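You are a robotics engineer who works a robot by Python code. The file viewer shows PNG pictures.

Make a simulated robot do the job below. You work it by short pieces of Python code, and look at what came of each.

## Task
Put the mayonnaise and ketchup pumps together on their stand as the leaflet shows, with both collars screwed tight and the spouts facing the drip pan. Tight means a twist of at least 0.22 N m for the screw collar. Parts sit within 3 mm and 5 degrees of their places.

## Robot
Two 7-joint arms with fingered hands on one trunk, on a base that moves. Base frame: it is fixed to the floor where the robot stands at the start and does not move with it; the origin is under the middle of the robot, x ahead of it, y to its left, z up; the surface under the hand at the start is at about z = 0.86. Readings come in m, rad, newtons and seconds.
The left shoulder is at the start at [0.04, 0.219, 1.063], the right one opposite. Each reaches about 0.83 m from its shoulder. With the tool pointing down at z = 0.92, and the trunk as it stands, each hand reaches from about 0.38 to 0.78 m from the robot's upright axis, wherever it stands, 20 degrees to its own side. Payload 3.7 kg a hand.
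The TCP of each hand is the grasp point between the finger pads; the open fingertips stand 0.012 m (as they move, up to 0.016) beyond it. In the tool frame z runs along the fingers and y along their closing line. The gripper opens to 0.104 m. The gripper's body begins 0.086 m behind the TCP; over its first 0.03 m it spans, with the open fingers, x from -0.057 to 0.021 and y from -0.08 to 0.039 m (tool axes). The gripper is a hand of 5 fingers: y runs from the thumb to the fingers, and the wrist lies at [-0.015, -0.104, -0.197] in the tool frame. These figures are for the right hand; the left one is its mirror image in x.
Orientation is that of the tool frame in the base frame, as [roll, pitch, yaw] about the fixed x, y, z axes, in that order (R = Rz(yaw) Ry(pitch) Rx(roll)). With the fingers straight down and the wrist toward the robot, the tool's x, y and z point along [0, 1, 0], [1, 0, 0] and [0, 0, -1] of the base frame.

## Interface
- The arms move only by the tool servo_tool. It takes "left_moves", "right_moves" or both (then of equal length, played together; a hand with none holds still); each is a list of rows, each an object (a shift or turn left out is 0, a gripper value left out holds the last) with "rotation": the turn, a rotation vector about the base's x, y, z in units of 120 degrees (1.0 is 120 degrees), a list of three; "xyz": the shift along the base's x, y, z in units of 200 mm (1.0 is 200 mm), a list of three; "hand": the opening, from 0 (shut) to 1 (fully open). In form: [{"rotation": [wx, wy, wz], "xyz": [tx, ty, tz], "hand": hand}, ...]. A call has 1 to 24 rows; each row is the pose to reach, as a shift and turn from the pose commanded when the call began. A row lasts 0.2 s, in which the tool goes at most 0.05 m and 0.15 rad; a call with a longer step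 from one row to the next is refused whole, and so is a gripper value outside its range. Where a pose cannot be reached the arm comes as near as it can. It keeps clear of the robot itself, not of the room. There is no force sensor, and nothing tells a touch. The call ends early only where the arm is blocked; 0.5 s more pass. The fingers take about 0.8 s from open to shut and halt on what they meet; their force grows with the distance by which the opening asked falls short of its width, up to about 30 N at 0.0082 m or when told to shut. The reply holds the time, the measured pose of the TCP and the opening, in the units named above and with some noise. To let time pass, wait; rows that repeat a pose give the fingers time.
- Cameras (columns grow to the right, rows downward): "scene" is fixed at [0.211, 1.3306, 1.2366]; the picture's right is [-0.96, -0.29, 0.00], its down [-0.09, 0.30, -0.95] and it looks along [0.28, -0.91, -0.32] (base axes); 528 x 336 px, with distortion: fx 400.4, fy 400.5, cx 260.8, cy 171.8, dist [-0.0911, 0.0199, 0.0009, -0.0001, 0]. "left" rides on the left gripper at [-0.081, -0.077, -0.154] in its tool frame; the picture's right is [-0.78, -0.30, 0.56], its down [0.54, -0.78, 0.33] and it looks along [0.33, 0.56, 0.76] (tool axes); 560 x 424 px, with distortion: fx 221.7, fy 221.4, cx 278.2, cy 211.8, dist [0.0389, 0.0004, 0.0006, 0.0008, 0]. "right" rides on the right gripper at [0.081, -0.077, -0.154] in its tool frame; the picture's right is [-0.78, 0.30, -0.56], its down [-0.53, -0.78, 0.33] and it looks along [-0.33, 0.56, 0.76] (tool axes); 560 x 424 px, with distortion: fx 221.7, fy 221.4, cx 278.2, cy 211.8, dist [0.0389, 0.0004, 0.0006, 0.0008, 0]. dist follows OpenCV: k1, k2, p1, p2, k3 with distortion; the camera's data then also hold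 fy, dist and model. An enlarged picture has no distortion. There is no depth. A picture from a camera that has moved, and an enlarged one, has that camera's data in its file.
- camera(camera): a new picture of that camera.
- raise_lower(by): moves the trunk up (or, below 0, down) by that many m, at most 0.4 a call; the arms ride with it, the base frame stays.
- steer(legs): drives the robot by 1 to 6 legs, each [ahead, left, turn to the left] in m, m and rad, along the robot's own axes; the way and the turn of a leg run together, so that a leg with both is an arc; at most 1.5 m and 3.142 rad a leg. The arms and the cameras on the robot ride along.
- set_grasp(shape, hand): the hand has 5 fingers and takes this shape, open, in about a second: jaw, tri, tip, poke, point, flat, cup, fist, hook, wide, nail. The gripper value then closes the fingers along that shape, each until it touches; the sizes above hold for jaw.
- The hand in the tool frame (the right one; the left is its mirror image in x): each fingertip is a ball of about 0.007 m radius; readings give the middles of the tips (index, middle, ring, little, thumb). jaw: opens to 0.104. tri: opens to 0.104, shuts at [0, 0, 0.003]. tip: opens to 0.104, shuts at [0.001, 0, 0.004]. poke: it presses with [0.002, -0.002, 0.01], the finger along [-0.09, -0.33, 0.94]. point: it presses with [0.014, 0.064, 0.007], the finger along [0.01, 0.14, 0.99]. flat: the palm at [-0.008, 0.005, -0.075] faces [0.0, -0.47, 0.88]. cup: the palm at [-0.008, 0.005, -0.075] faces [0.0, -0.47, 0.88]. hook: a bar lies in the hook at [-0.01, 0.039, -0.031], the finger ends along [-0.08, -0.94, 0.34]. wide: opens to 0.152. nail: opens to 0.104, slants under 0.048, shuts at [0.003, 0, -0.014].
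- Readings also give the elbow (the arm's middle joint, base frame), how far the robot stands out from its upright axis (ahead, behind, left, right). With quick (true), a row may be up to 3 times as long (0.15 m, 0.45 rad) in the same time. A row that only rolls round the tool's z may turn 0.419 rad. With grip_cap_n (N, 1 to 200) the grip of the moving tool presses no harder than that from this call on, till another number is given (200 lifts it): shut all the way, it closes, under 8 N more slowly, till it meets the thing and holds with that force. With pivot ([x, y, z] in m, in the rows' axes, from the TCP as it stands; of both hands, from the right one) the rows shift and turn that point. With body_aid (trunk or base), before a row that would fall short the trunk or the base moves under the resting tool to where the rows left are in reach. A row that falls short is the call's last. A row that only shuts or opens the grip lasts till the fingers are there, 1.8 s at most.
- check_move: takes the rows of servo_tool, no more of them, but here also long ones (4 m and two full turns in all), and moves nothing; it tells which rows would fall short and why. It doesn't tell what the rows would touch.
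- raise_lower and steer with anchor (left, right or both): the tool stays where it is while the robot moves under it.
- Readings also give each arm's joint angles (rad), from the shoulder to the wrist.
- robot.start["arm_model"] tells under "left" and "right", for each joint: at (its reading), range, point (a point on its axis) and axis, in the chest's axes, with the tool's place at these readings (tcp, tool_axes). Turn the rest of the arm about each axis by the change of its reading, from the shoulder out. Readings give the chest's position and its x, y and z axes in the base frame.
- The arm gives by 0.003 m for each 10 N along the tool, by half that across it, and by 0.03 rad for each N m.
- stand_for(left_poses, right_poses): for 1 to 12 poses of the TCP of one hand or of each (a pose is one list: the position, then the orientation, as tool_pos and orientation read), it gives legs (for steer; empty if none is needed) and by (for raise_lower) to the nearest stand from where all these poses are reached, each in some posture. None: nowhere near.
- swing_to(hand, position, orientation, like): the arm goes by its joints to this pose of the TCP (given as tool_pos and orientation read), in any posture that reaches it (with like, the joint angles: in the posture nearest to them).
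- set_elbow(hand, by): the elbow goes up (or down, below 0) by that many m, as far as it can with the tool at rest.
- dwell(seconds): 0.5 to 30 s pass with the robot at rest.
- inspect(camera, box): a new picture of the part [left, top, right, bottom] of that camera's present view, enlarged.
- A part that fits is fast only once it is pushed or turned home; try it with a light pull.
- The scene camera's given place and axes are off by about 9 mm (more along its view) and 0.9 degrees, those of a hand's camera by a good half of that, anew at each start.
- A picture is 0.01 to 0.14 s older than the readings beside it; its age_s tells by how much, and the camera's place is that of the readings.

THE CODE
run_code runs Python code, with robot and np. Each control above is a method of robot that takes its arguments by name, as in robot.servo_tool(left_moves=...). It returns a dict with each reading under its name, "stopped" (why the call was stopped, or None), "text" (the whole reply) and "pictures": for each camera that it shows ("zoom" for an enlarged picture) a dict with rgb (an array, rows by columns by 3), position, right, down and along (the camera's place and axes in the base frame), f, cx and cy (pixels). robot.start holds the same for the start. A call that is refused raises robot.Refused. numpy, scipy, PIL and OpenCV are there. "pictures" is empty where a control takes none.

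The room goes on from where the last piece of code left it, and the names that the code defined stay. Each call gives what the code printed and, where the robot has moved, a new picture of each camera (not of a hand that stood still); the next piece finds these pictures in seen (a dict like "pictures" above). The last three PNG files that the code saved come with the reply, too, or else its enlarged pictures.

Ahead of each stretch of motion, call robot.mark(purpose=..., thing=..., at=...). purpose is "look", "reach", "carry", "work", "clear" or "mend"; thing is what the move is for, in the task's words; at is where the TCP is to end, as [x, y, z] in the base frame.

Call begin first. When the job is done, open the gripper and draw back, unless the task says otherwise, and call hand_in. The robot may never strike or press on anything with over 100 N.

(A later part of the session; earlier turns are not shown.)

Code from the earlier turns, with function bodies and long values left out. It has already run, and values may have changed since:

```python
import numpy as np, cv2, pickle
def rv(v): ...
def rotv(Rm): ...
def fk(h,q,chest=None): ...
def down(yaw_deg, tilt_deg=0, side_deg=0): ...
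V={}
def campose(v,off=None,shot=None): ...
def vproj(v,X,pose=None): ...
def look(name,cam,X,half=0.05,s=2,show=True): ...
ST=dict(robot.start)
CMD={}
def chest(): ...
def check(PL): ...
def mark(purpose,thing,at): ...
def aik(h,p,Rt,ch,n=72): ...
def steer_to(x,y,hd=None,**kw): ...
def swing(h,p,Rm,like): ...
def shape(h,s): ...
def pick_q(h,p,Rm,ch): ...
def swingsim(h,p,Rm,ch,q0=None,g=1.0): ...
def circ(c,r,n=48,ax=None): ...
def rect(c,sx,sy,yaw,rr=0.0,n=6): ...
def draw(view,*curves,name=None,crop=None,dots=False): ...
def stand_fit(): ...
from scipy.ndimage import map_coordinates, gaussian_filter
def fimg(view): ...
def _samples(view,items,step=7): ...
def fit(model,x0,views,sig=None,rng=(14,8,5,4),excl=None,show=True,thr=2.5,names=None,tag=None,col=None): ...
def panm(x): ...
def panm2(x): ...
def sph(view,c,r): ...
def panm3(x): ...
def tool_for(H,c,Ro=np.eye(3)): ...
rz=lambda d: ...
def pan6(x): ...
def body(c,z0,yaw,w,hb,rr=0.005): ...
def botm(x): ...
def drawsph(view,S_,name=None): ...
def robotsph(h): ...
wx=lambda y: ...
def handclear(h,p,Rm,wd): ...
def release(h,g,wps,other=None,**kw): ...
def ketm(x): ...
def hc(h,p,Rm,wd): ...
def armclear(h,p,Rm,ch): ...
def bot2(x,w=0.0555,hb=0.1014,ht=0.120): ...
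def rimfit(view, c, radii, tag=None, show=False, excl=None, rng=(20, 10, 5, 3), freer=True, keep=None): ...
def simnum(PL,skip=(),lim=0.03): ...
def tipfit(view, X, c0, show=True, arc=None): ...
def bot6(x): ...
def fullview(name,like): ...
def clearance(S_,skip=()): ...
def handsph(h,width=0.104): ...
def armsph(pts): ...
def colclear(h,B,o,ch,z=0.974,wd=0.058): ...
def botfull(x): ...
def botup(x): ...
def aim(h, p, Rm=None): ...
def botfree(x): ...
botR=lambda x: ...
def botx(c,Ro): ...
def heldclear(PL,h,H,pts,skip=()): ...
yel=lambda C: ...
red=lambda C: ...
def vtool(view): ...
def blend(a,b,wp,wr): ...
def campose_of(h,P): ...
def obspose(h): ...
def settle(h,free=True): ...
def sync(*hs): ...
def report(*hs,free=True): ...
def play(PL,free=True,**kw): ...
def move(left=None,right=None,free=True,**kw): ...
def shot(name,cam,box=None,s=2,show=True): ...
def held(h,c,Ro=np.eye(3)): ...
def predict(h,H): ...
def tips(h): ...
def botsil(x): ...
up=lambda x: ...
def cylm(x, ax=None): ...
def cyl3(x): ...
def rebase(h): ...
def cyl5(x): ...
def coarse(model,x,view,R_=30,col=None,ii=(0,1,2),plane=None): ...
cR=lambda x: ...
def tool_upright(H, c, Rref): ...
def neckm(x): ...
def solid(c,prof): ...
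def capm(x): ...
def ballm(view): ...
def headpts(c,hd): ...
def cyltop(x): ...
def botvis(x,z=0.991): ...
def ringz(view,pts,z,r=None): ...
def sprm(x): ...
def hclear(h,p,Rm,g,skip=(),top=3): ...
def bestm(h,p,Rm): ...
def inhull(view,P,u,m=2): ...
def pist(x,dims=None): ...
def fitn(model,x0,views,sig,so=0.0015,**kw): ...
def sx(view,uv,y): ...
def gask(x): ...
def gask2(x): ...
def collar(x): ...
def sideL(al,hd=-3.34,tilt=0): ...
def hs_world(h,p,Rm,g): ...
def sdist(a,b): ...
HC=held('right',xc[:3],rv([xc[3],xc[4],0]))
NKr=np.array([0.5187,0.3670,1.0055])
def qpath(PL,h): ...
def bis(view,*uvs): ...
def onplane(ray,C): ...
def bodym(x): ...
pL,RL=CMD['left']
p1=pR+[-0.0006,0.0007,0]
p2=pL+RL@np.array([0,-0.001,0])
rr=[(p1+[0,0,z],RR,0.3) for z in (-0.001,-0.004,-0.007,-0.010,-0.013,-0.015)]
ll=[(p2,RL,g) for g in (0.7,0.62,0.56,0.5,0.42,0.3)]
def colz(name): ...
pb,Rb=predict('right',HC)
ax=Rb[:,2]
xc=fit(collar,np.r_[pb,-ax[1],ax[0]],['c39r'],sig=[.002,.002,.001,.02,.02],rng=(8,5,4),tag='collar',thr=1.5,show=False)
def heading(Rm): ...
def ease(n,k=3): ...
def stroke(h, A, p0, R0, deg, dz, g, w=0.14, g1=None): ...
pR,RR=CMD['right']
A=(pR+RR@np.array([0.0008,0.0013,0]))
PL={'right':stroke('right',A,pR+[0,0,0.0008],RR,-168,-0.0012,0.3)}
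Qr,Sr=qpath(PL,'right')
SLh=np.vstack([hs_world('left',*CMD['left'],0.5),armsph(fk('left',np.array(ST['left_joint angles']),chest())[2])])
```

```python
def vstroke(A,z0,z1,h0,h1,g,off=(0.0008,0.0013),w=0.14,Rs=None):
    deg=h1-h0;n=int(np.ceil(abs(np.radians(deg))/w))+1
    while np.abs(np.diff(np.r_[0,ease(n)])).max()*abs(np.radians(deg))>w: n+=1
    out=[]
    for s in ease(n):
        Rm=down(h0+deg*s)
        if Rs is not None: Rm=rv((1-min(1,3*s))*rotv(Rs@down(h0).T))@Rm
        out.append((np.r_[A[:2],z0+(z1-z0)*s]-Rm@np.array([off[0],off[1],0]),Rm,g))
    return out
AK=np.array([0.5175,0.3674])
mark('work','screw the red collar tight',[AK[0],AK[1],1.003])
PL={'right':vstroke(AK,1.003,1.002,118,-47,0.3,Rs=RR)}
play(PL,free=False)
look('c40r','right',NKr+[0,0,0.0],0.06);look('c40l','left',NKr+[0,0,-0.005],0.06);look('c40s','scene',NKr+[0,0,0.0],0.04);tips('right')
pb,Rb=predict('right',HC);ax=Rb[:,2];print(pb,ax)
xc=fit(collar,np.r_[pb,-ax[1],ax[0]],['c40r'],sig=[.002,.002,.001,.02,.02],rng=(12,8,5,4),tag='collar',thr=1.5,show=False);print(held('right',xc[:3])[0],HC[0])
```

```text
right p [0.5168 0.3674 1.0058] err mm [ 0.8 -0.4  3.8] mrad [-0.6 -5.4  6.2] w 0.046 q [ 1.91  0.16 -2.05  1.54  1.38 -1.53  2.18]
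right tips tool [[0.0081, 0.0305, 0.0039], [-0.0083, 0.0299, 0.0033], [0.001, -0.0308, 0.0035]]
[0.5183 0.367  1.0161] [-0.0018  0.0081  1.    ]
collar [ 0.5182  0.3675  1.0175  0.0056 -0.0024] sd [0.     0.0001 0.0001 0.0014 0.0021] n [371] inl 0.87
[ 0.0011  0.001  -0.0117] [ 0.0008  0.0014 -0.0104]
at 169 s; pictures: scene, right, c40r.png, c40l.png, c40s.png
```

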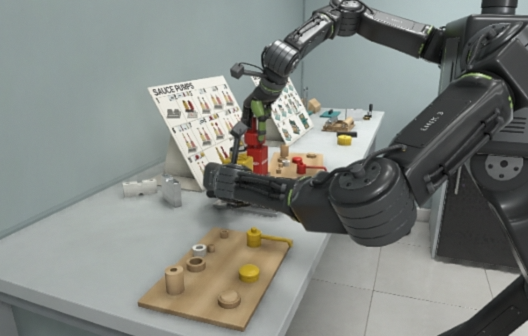

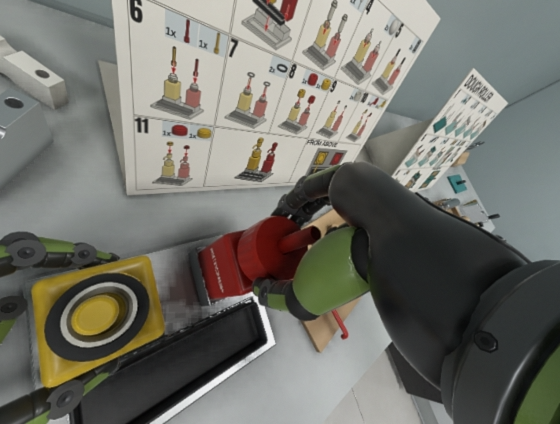

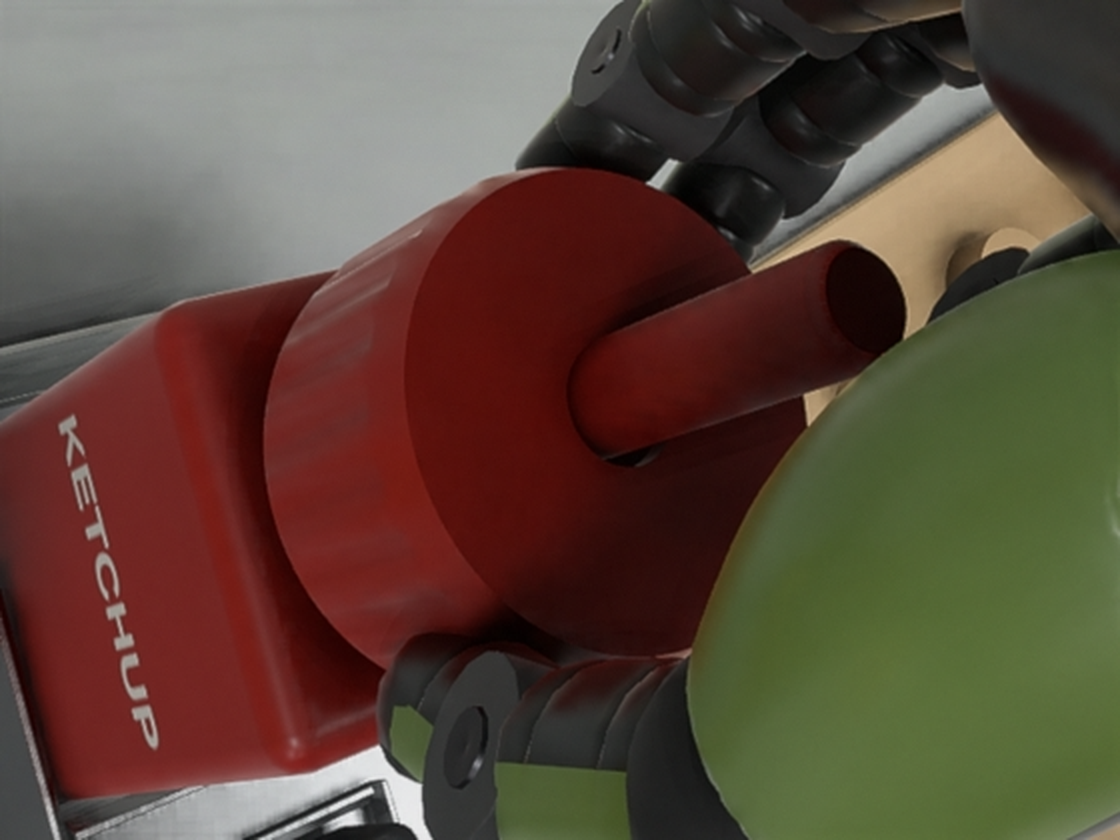

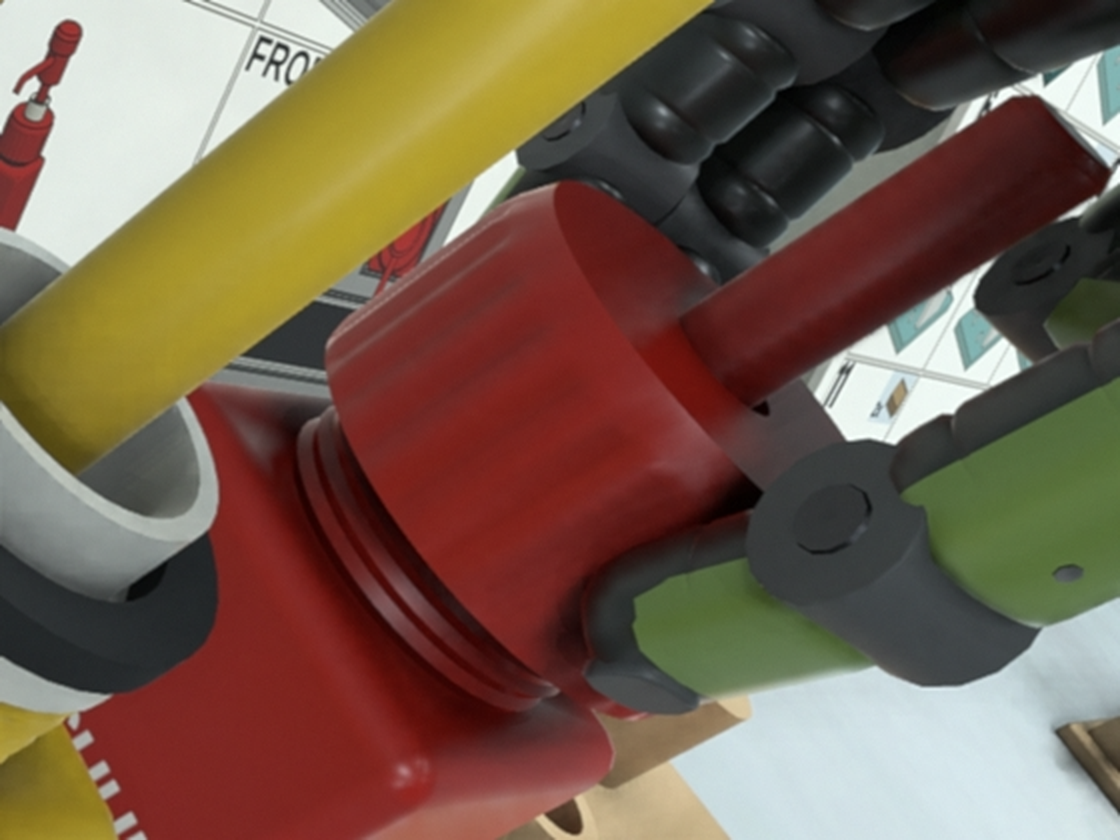

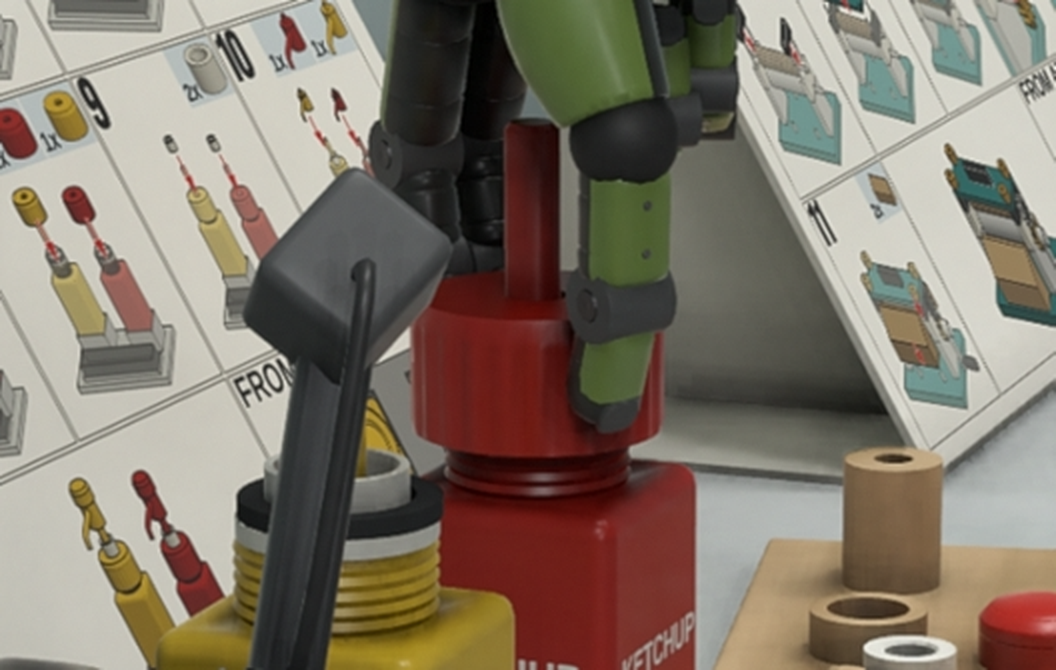

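```python
def lowedge(view,C,z0,cols=(-0.012,0.004),rng=0.005):
    # height of the collar's lower front edge in a scene picture
    v=V[view];o=campose(v)[0];n=np.r_[(o-C)[:2],0];n/=np.linalg.norm(n);t=np.array([-n[1],n[0],0]);im=fimg(view).sum(2)
    zs=np.arange(z0-rng,z0+rng,0.0001);prof=0
    for l in np.linspace(cols[0],cols[1],9):
        P=np.array([np.r_[C[:2],z]+t*l+n*np.sqrt(0.0268**2-l*l) for z in zs]);uv=vproj(view,P);prof=prof+map_coordinates(im,[uv[:,1],uv[:,0]],order=1)
    g=np.gradient(prof);return round(zs[g.argmax()],4)
for v in ('c38s','c39s','c40s'): print(v,lowedge(v,NKr,0.988,rng=0.003),lowedge(v,NKr,0.988,cols=(0.0,0.012),rng=0.003))
def back(A,z,h1,h0,off=(0.0008,0.0013),w=0.27,go=0.74,gc=0.3):
    p,Rm=CMD['right'];pa=np.r_[A[:2],z];R1=down(h1)
    out=[((p+pa)/2,R1,0.56),(pa,R1,go)]
    deg=h0-h1;n=4
    while np.abs(np.diff(np.r_[0,ease(n)])).max()*abs(np.radians(deg))>w: n+=1
    for i,s in enumerate(ease(n)): out.append((pa,down(h1+deg*s),go if i<n-1 else 0.64))
    pg=pa-down(h0)@np.array([off[0],off[1],0])
    return out+[(pg,down(h0),0.56),(pg,down(h0),gc)]
PLb={'right':back(AK,1.0062,-47,130)};check(PLb)
PLs={'right':PLb['right']+vstroke(AK,1.0055,1.0035,130,-62,0.3)};check(PLs);Qr,Sr=qpath(PLs,'right');print(np.round(Qr[[len(PLb['right']),-1]],2),min(sdist(a,SLh) for a in Sr));simnum(PLs,skip=('kneck','kcyl','kgas','krod'))
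```

```text
c38s 0.988 0.9878
c39s 0.9879 0.9878
c40s 0.9864 0.9863
18 rows: every row is in reach
44 rows: every row is in reach
[[ 1.58  0.24 -1.64  0.81  2.26 -1.59 -1.66]
 [ 1.96  0.02 -2.18  1.38  1.61 -1.54  2.33]] 0.06903636008873601
right err 0.0000 [ 1.96  0.02 -2.18  1.38  1.61 -1.54  2.33] [0.322 0.22  1.32 ] {('hand', 'kbot'): (0.015, 0)}
at 169 s; pictures: scene
```

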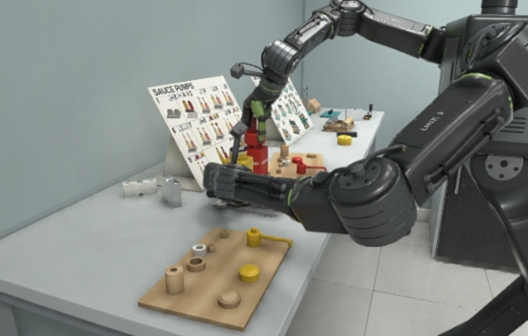

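```python
play(PLb,free=False)
look('c41r','right',NKr+[0,0,0.0],0.06);look('c41s','scene',NKr+[0,0,0.0],0.04);tips('right')
print(lowedge('c41s',NKr,0.9865,rng=0.003))
```

```text
right p [0.5193 0.3664 1.0049] err mm [ 0.4 -0.5 -1.3] mrad [ 0.4  4.1 -0.7] w 0.0455 q [ 1.57  0.23 -1.58  0.78  2.22 -1.64 -1.69]
right tips tool [[0.0086, 0.0306, 0.0035], [-0.0078, 0.0296, 0.0029], [0.0002, -0.0293, 0.0024]]
0.9866
at 174 s; pictures: scene, right, c41r.png, c41s.png
```

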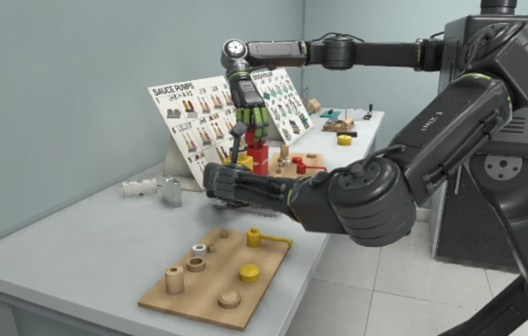

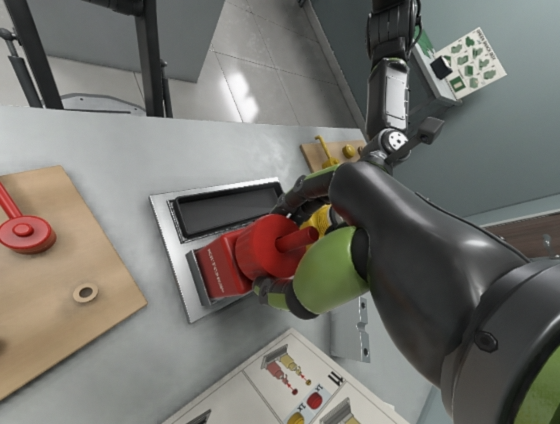

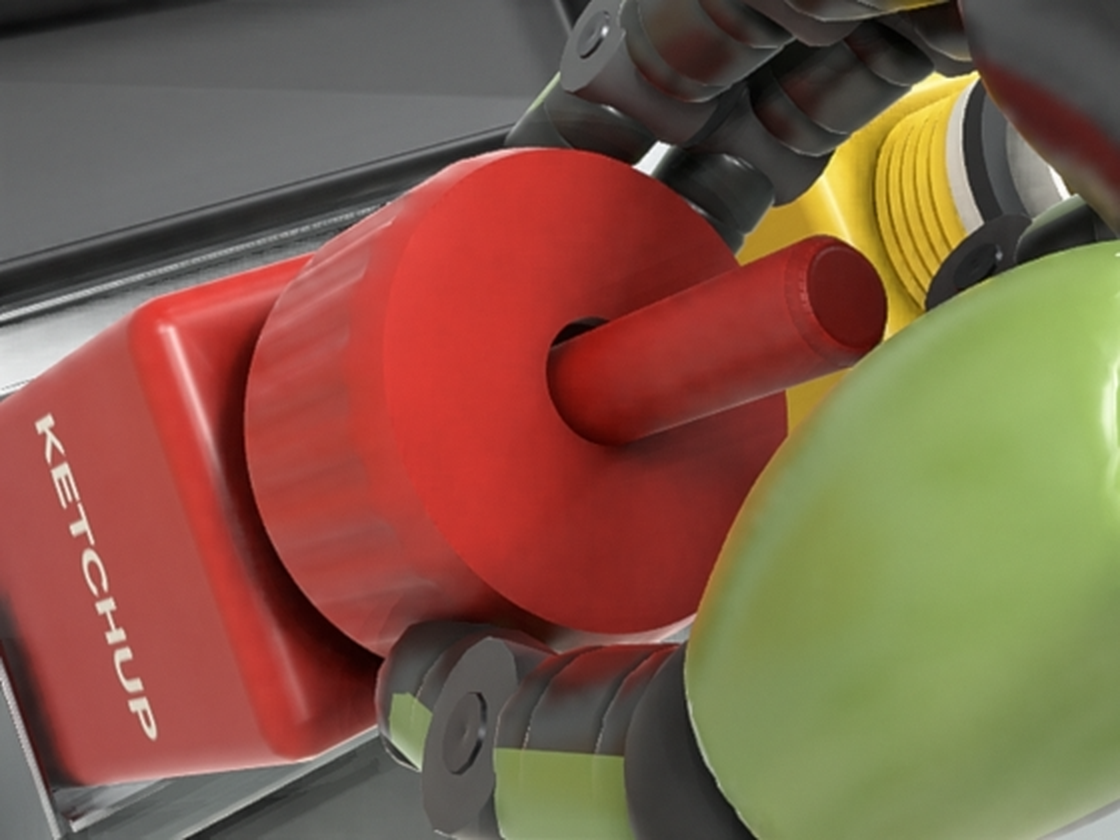

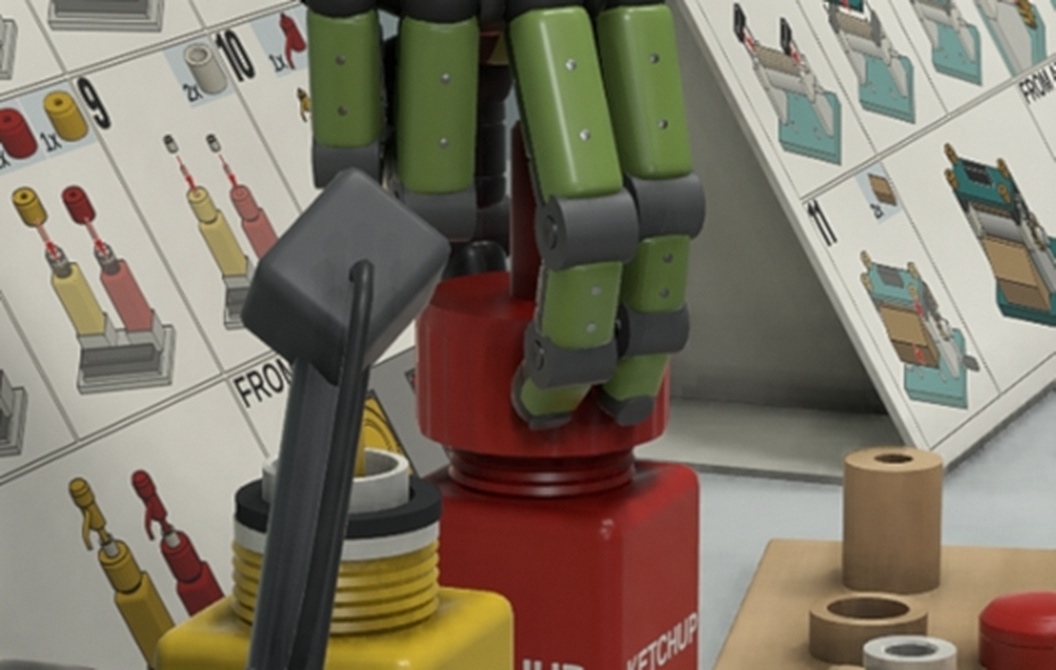

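```python
AK=np.array([0.5178,0.3674])
play({'right':vstroke(AK,1.0057,1.0035,130,-62,0.3)},free=False)
look('c42r','right',NKr+[0,0,0.0],0.06);look('c42s','scene',NKr+[0,0,0.0],0.04);tips('right')
print(lowedge('c42s',NKr,0.985,rng=0.003))
```

```text
right p [0.5171 0.3683 1.0043] err mm [0.6 0.1 0.8] mrad [-1.9  4.3 -5.5] w 0.0449 q [ 1.86  0.08 -2.01  1.39  1.47 -1.68  2.33]
right tips tool [[0.0086, 0.0306, 0.0035], [-0.0095, 0.0302, 0.0047], [-0.0001, -0.0299, 0.0034]]
0.9848
at 180 s; pictures: scene, right, c42r.png, c42s.png
```

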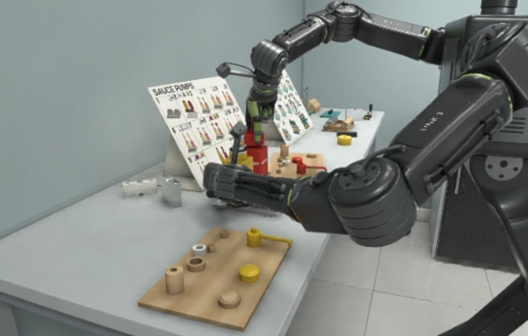

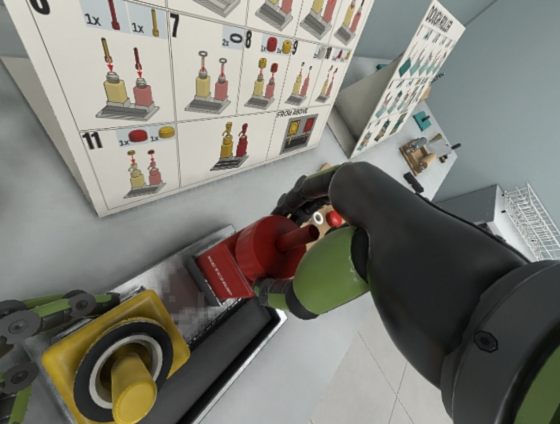

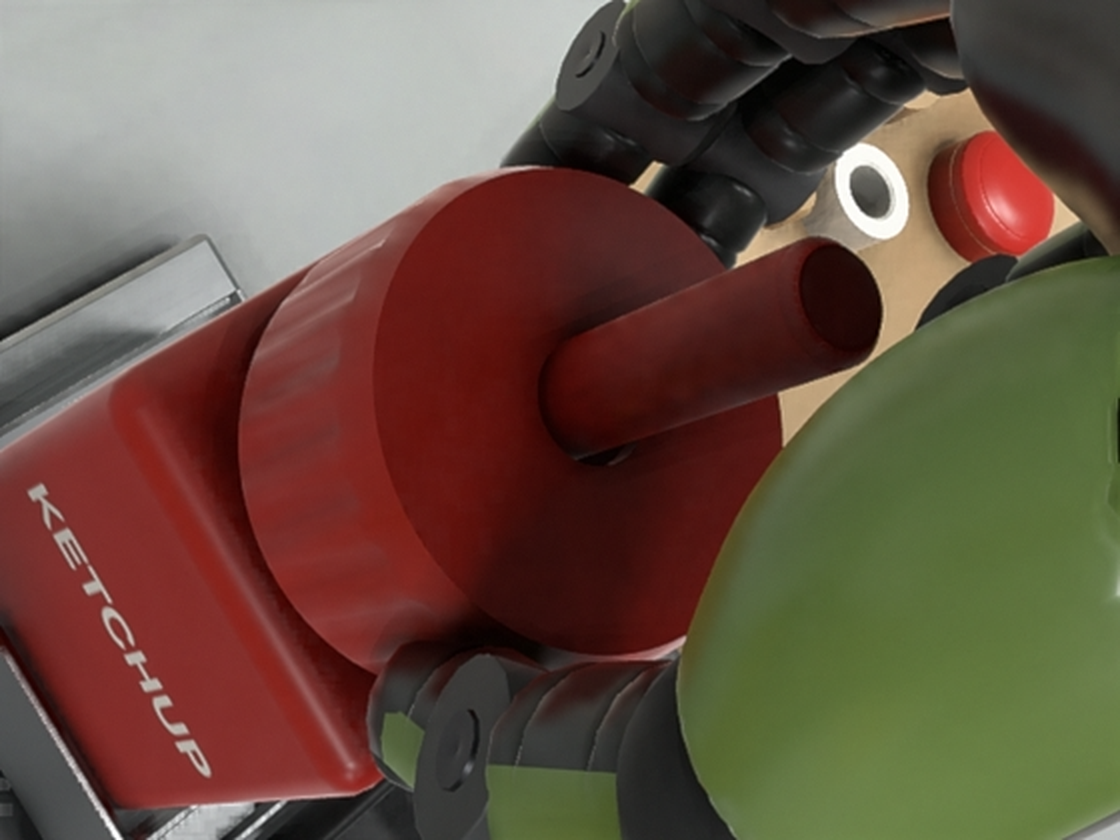

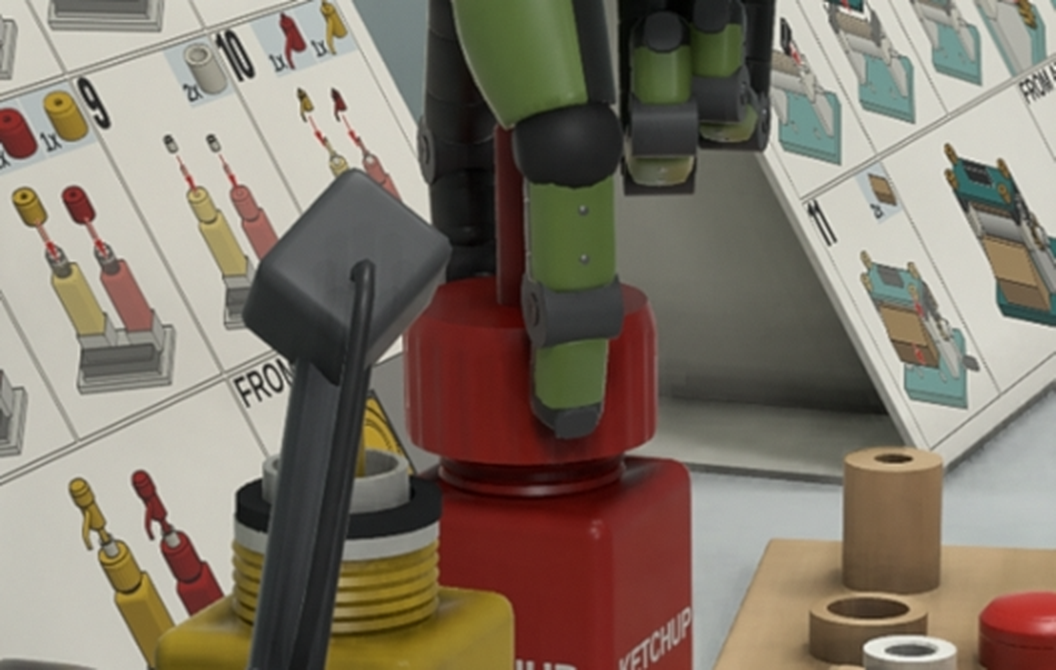

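```python
OFFC=(0.0016,0.0013)
def cycle(A,ztop,h1,h0,h2,pitch=0.003,cap=10,C=None):
    zn=ztop-0.0104
    rows_=back(A,zn,h1,h0,off=OFFC)
    play({'right':rows_},free=False,grip_cap_n=cap)
    play({'right':vstroke(A,zn-0.0003,zn-0.0008-pitch*abs(h2-h0)/360,h0,h2,0.3,off=OFFC)},free=False)
cycle(AK,1.0148,-62,130,-62)
look('c43r','right',NKr+[0,0,0.0],0.06);look('c43s','scene',NKr+[0,0,0.0],0.04);tips('right')
print(lowedge('c43s',NKr,0.9835,rng=0.003))
```

```text
right p [0.5193 0.3668 1.0047] err mm [-0.6 -0.7  0.3] mrad [-0.6  0.7  1.5] w 0.0474 q [ 1.56  0.23 -1.57  0.78  2.2  -1.65 -1.69]
right p [0.5158 0.3671 1.0034] err mm [ 0.1 -0.7  1.4] mrad [-3.1 -3.6 -3.3] w 0.0468 q [ 1.84  0.09 -2.    1.4   1.44 -1.69  2.34]
right tips tool [[0.0081, 0.031, 0.0038], [-0.0094, 0.0295, 0.0038], [0.0005, -0.0309, 0.003]]
0.9833
at 192 s; pictures: scene, c43r.png, c43s.png
```

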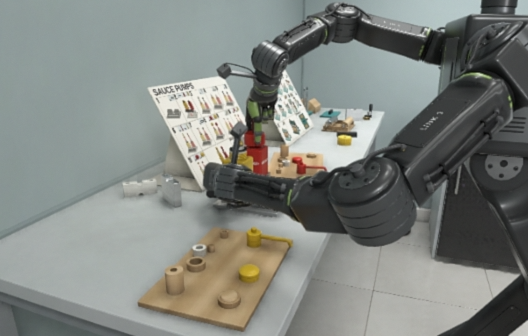

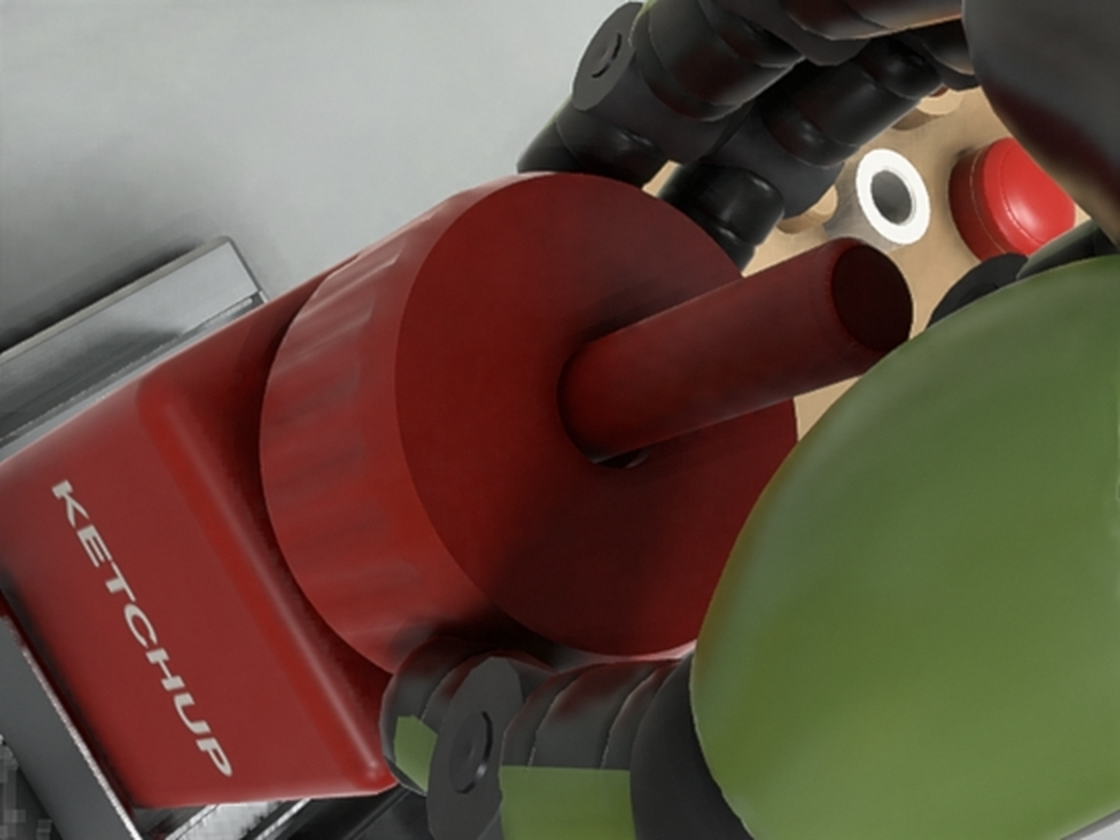

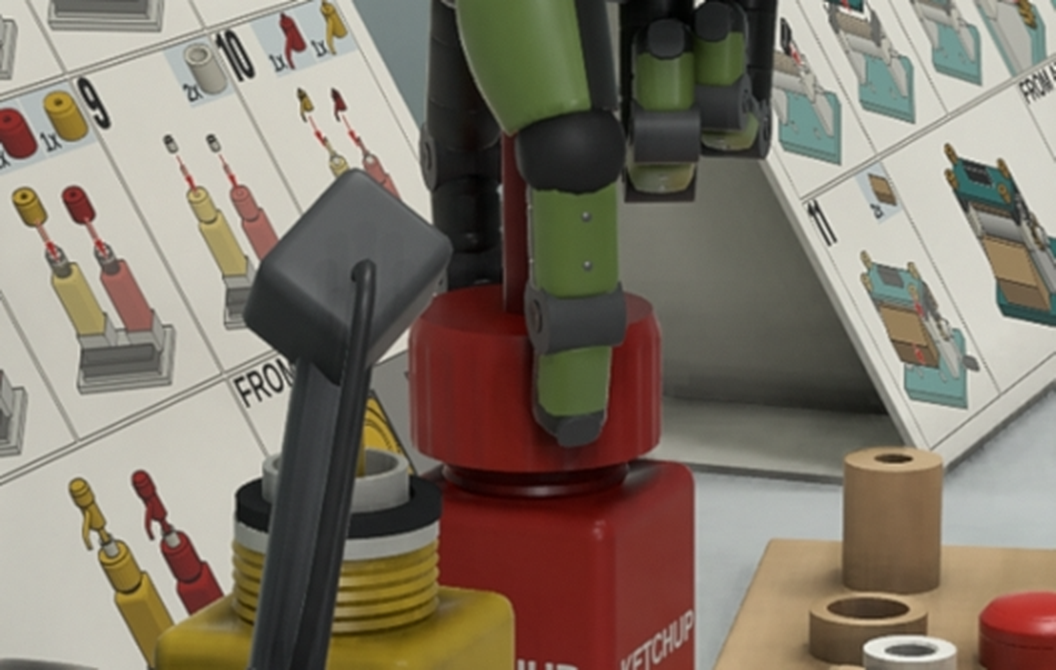

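```python
cycle(AK,1.0132,-62,130,-62)
look('c44r','right',NKr+[0,0,0.0],0.06);look('c44s','scene',NKr+[0,0,0.0],0.04);tips('right')
print(lowedge('c44s',NKr,0.982,rng=0.003));report('left',free=False)
```

```text
right p [0.5196 0.3669 1.0028] err mm [-0.2 -0.5  0. ] mrad [3.7 1.9 1.3] w 0.0453 q [ 1.54  0.23 -1.54  0.78  2.18 -1.65 -1.69]
right p [0.5159 0.3684 1.0021] err mm [0.1 0.6 1.7] mrad [-5.6  0.6 -4.3] w 0.0449 q [ 1.83  0.09 -1.99  1.39  1.44 -1.69  2.33]
right tips tool [[0.0093, 0.0295, 0.0037], [-0.009, 0.0275, 0.004], [-0.0006, -0.0314, 0.0034]]
0.9815
left p [0.5225 0.4828 0.9365] err mm [ 0.6 -0.4 -0.5] mrad [ 0.1 -0.4  3.4] w 0.0495 q [ 0.82  0.72 -1.12  1.44  2.28 -0.44  0.06]
at 203 s; pictures: scene, c44r.png, c44s.png
```

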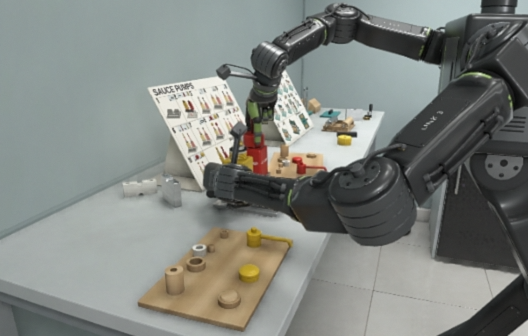

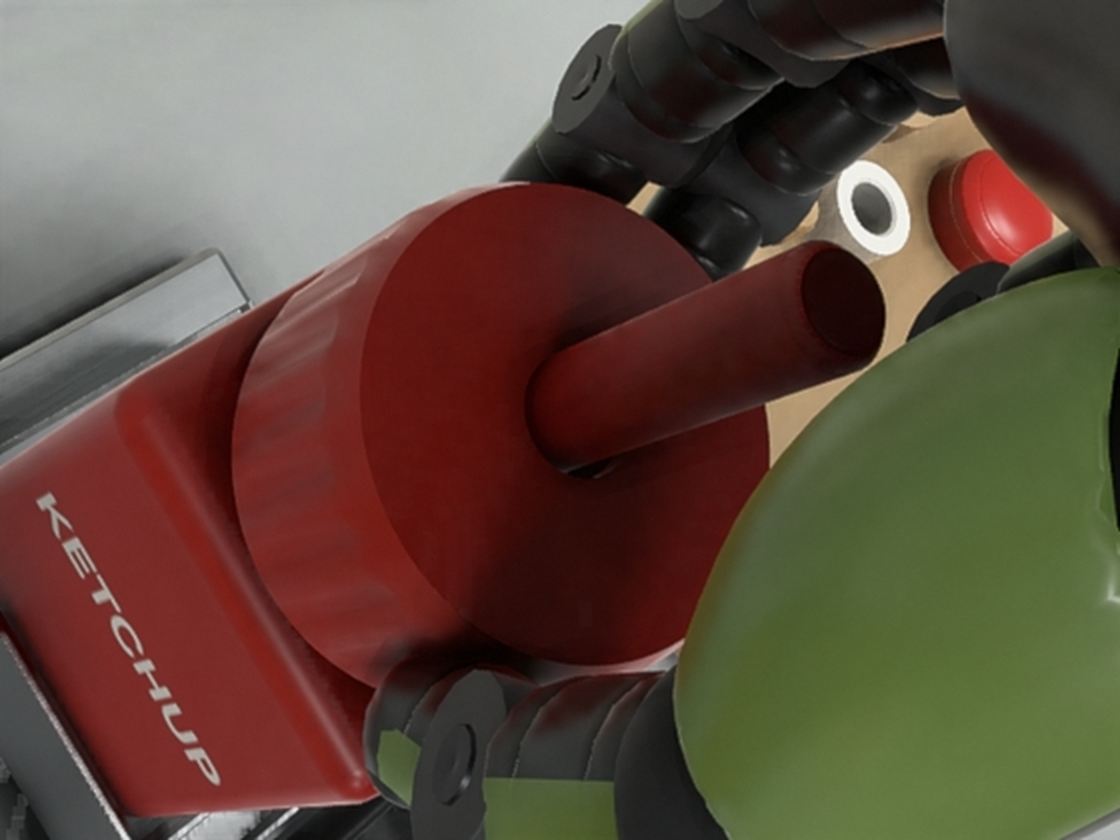

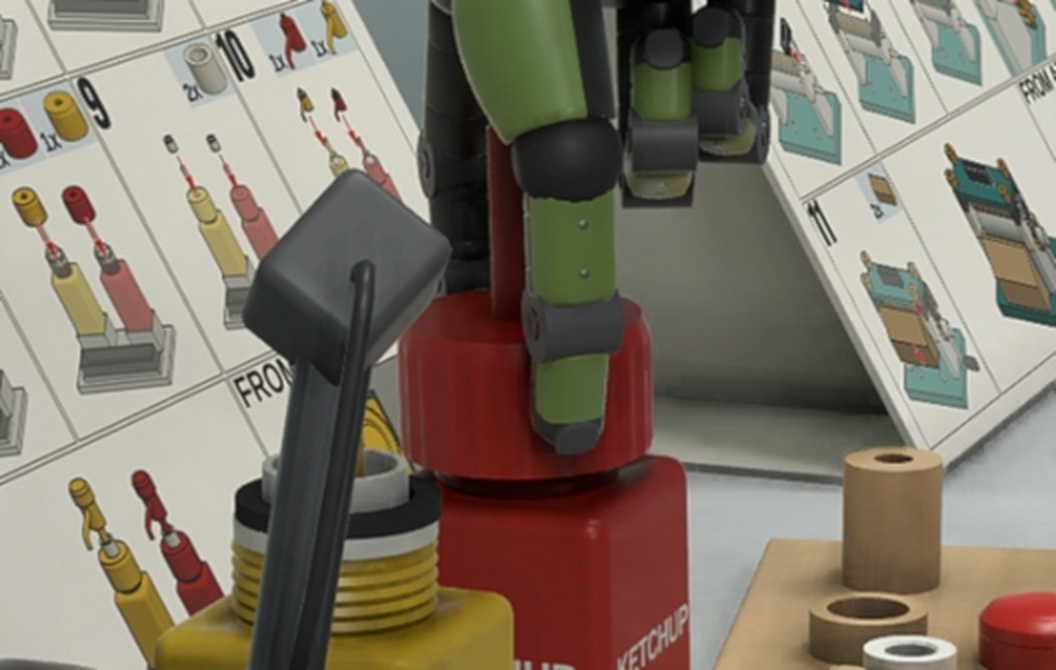

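```python
zn=1.0115-0.0104
play({'right':back(AK,zn,-62,130,off=OFFC)},free=False)
look('c45r0','right',NKr+[0,0,0.0],0.06,show=False);look('c45s0','scene',NKr+[0,0,0.0],0.04,show=False);print(lowedge('c45s0',NKr,0.9815,rng=0.003))
play({'right':vstroke(AK,zn-0.0003,zn-0.0014,130,35,0.3,off=OFFC)},free=False)
look('c45r','right',NKr+[0,0,0.0],0.06);look('c45s','scene',NKr+[0,0,0.0],0.04);tips('right')
print(lowedge('c45s',NKr,0.981,rng=0.003));report('left',free=False)
```

```text
right p [0.5192 0.3672 1.0011] err mm [-0.6 -0.2  0. ] mrad [ 2.8  2.2 -1.1] w 0.0457 q [ 1.57  0.23 -1.61  0.78  2.24 -1.63 -1.7 ]
0.982
right p [0.5183 0.364  1.0002] err mm [ 0.7 -1.4  0.5] mrad [-1.1 -5.4  1.1] w 0.045 q [ 1.94  0.55 -2.11  1.75  1.37 -0.65  0.76]
right tips tool [[0.0096, 0.0307, 0.0046], [-0.0093, 0.0291, 0.0039], [-0.0011, -0.0318, 0.0029]]
0.9812
left p [0.5226 0.4826 0.9364] err mm [ 0.7 -0.5 -0.6] mrad [ 1.4 -0.3  3. ] w 0.0495 q [ 0.82  0.72 -1.12  1.45  2.28 -0.44  0.06]
at 212 s; pictures: scene, right, c45r.png, c45s.png
```

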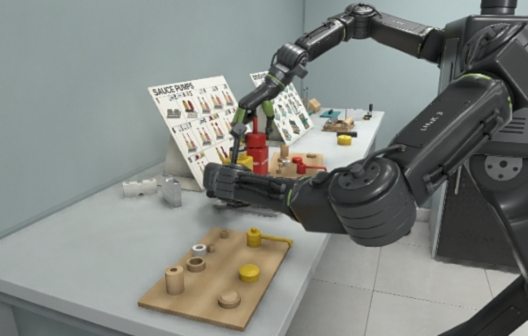

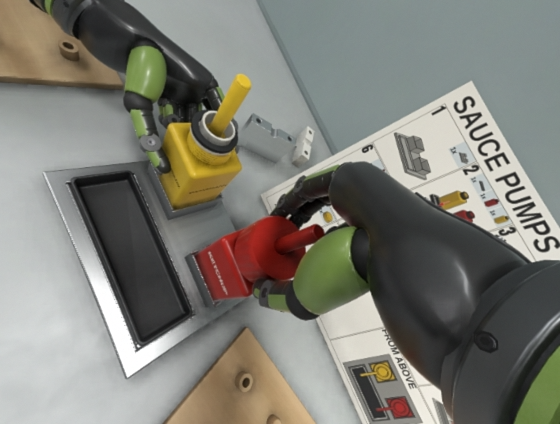

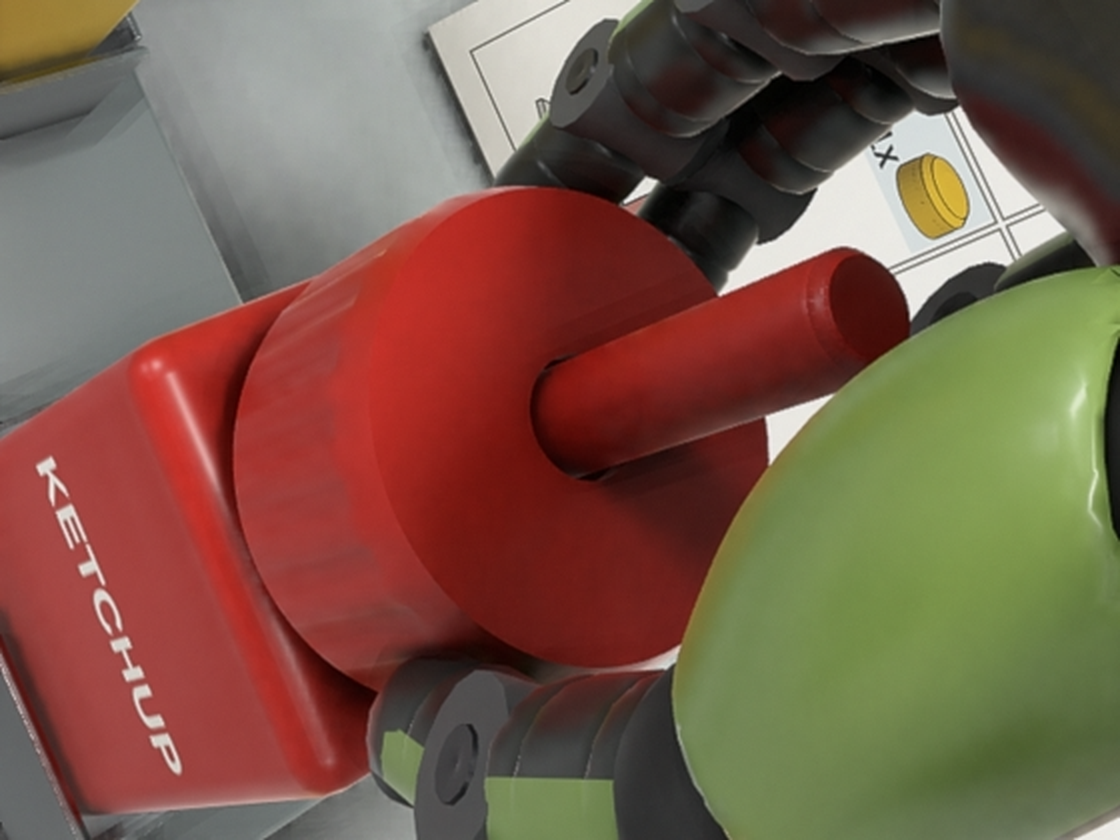

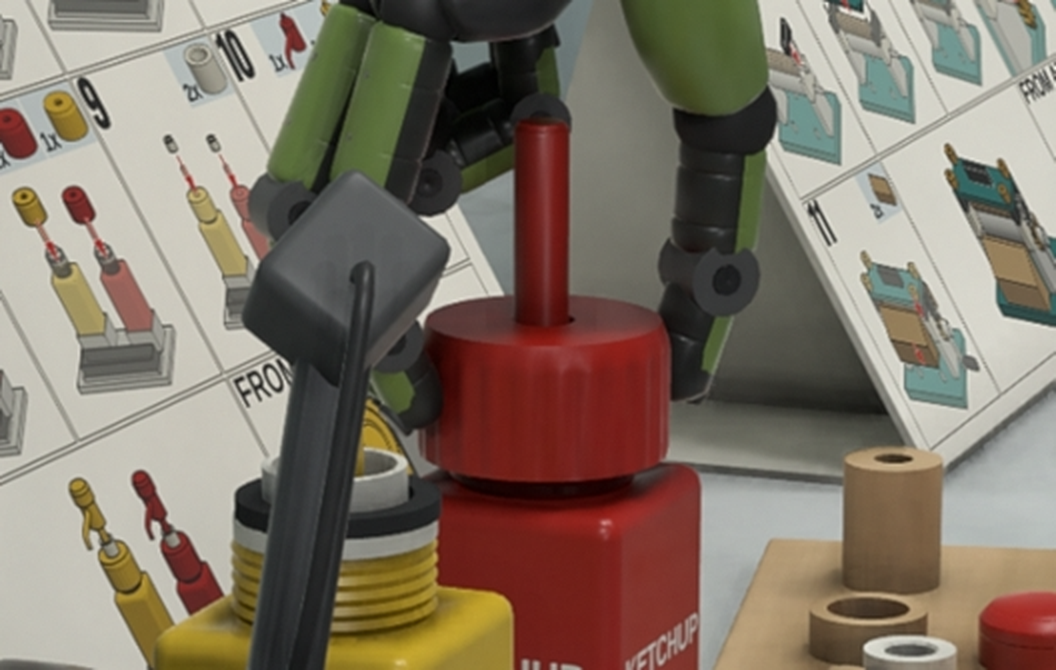

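```python
play({'right':vstroke(AK,zn-0.0014,zn-0.0023,35,-62,0.3,off=OFFC)},free=False)
look('c46r','right',NKr+[0,0,0.0],0.06);look('c46s','scene',NKr+[0,0,0.0],0.04);tips('right')
print(lowedge('c46s',NKr,0.980,rng=0.003));report('left',free=False)
```

```text
right p [0.5164 0.367  0.9996] err mm [ 0.6 -0.8  0.8] mrad [-2.9 -2.9  5.9] w 0.0452 q [ 1.82  0.1  -1.98  1.4   1.42 -1.69  2.33]
right tips tool [[0.0096, 0.0307, 0.0046], [-0.0085, 0.0293, 0.0027], [-0.003, -0.031, 0.0014]]
0.9801
left p [0.5226 0.4827 0.9364] err mm [ 0.7 -0.5 -0.6] mrad [ 0.8 -0.3  4.2] w 0.0495 q [ 0.82  0.72 -1.12  1.44  2.28 -0.44  0.06]
at 215 s; pictures: scene, right, c46r.png, c46s.png
```

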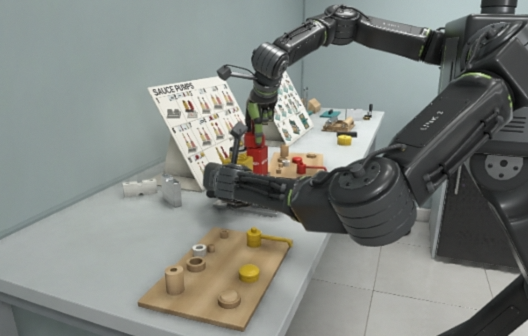

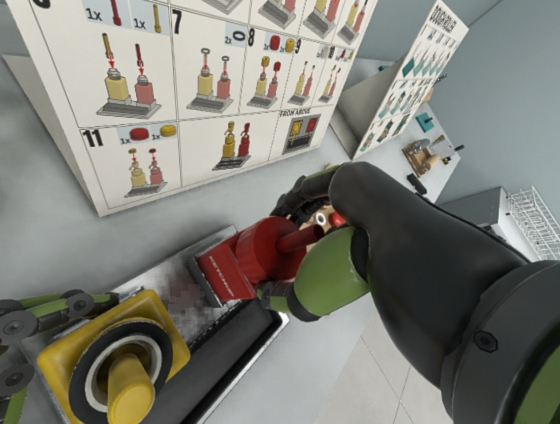

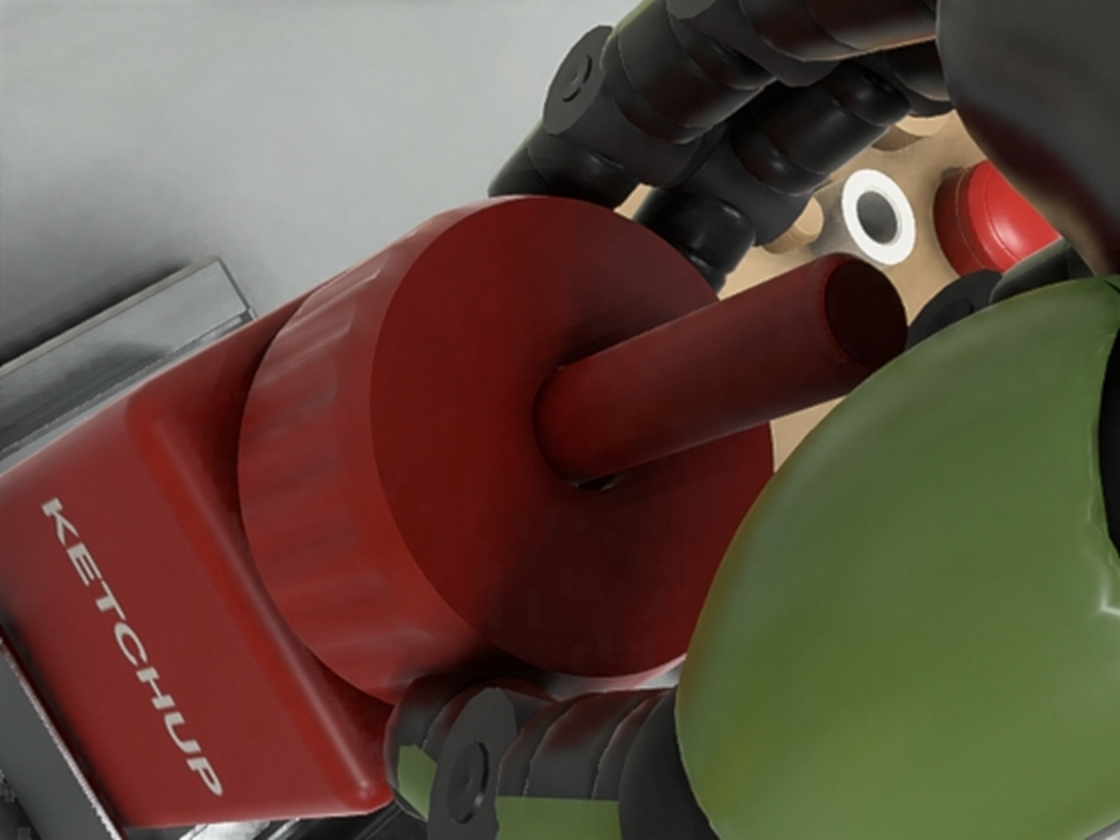

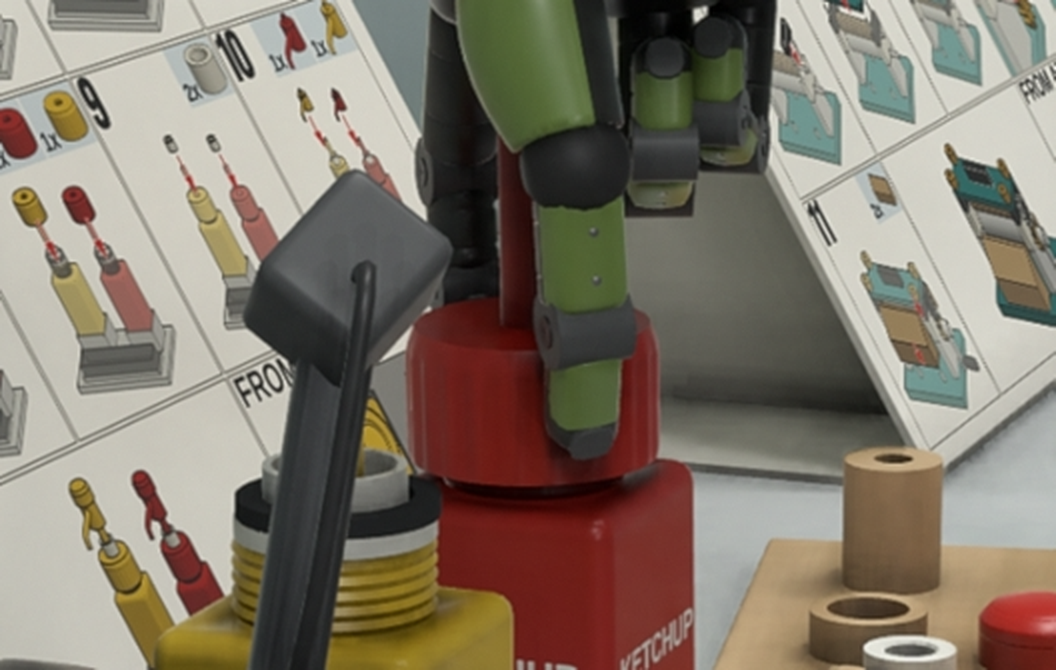

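```python
pR,RR=CMD['right']
rr=[(pR,RR,0.3)]+vstroke(AK,pR[2],pR[2],-62,-72,0.3,off=OFFC,w=0.05)
PL={'right':rr};check(PL);Qr,Sr=qpath(PL,'right');print(np.round(Qr[-1],2),min(sdist(a,SLh) for a in Sr),len(rr))
play(PL,free=False,grip_cap_n=16)
look('c47r','right',NKr+[0,0,0.0],0.06);look('c47s','scene',NKr+[0,0,0.0],0.04);tips('right')
print(lowedge('c47s',NKr,0.980,rng=0.003));report('left',free=False)
```

```text
7 rows: every row is in reach
[ 1.79  0.04 -1.97  1.27  1.48 -1.77  2.42] 0.08924780959374856 7
right p [0.5154 0.3671 0.9998] err mm [-0.5 -1.1  1. ] mrad [-3.9 -1.5 13.5] w 0.0434 q [ 1.8   0.06 -1.96  1.3   1.47 -1.77  2.42]
right tips tool [[0.0096, 0.0307, 0.0046], [-0.0089, 0.0284, 0.0045], [-0.0019, -0.0304, 0.0029]]
0.98
left p [0.5226 0.4829 0.9365] err mm [ 0.6 -0.3 -0.5] mrad [0.7 0.2 4.1] w 0.0495 q [ 0.82  0.72 -1.12  1.44  2.28 -0.44  0.06]
at 217 s; pictures: scene, right, c47r.png, c47s.png
```

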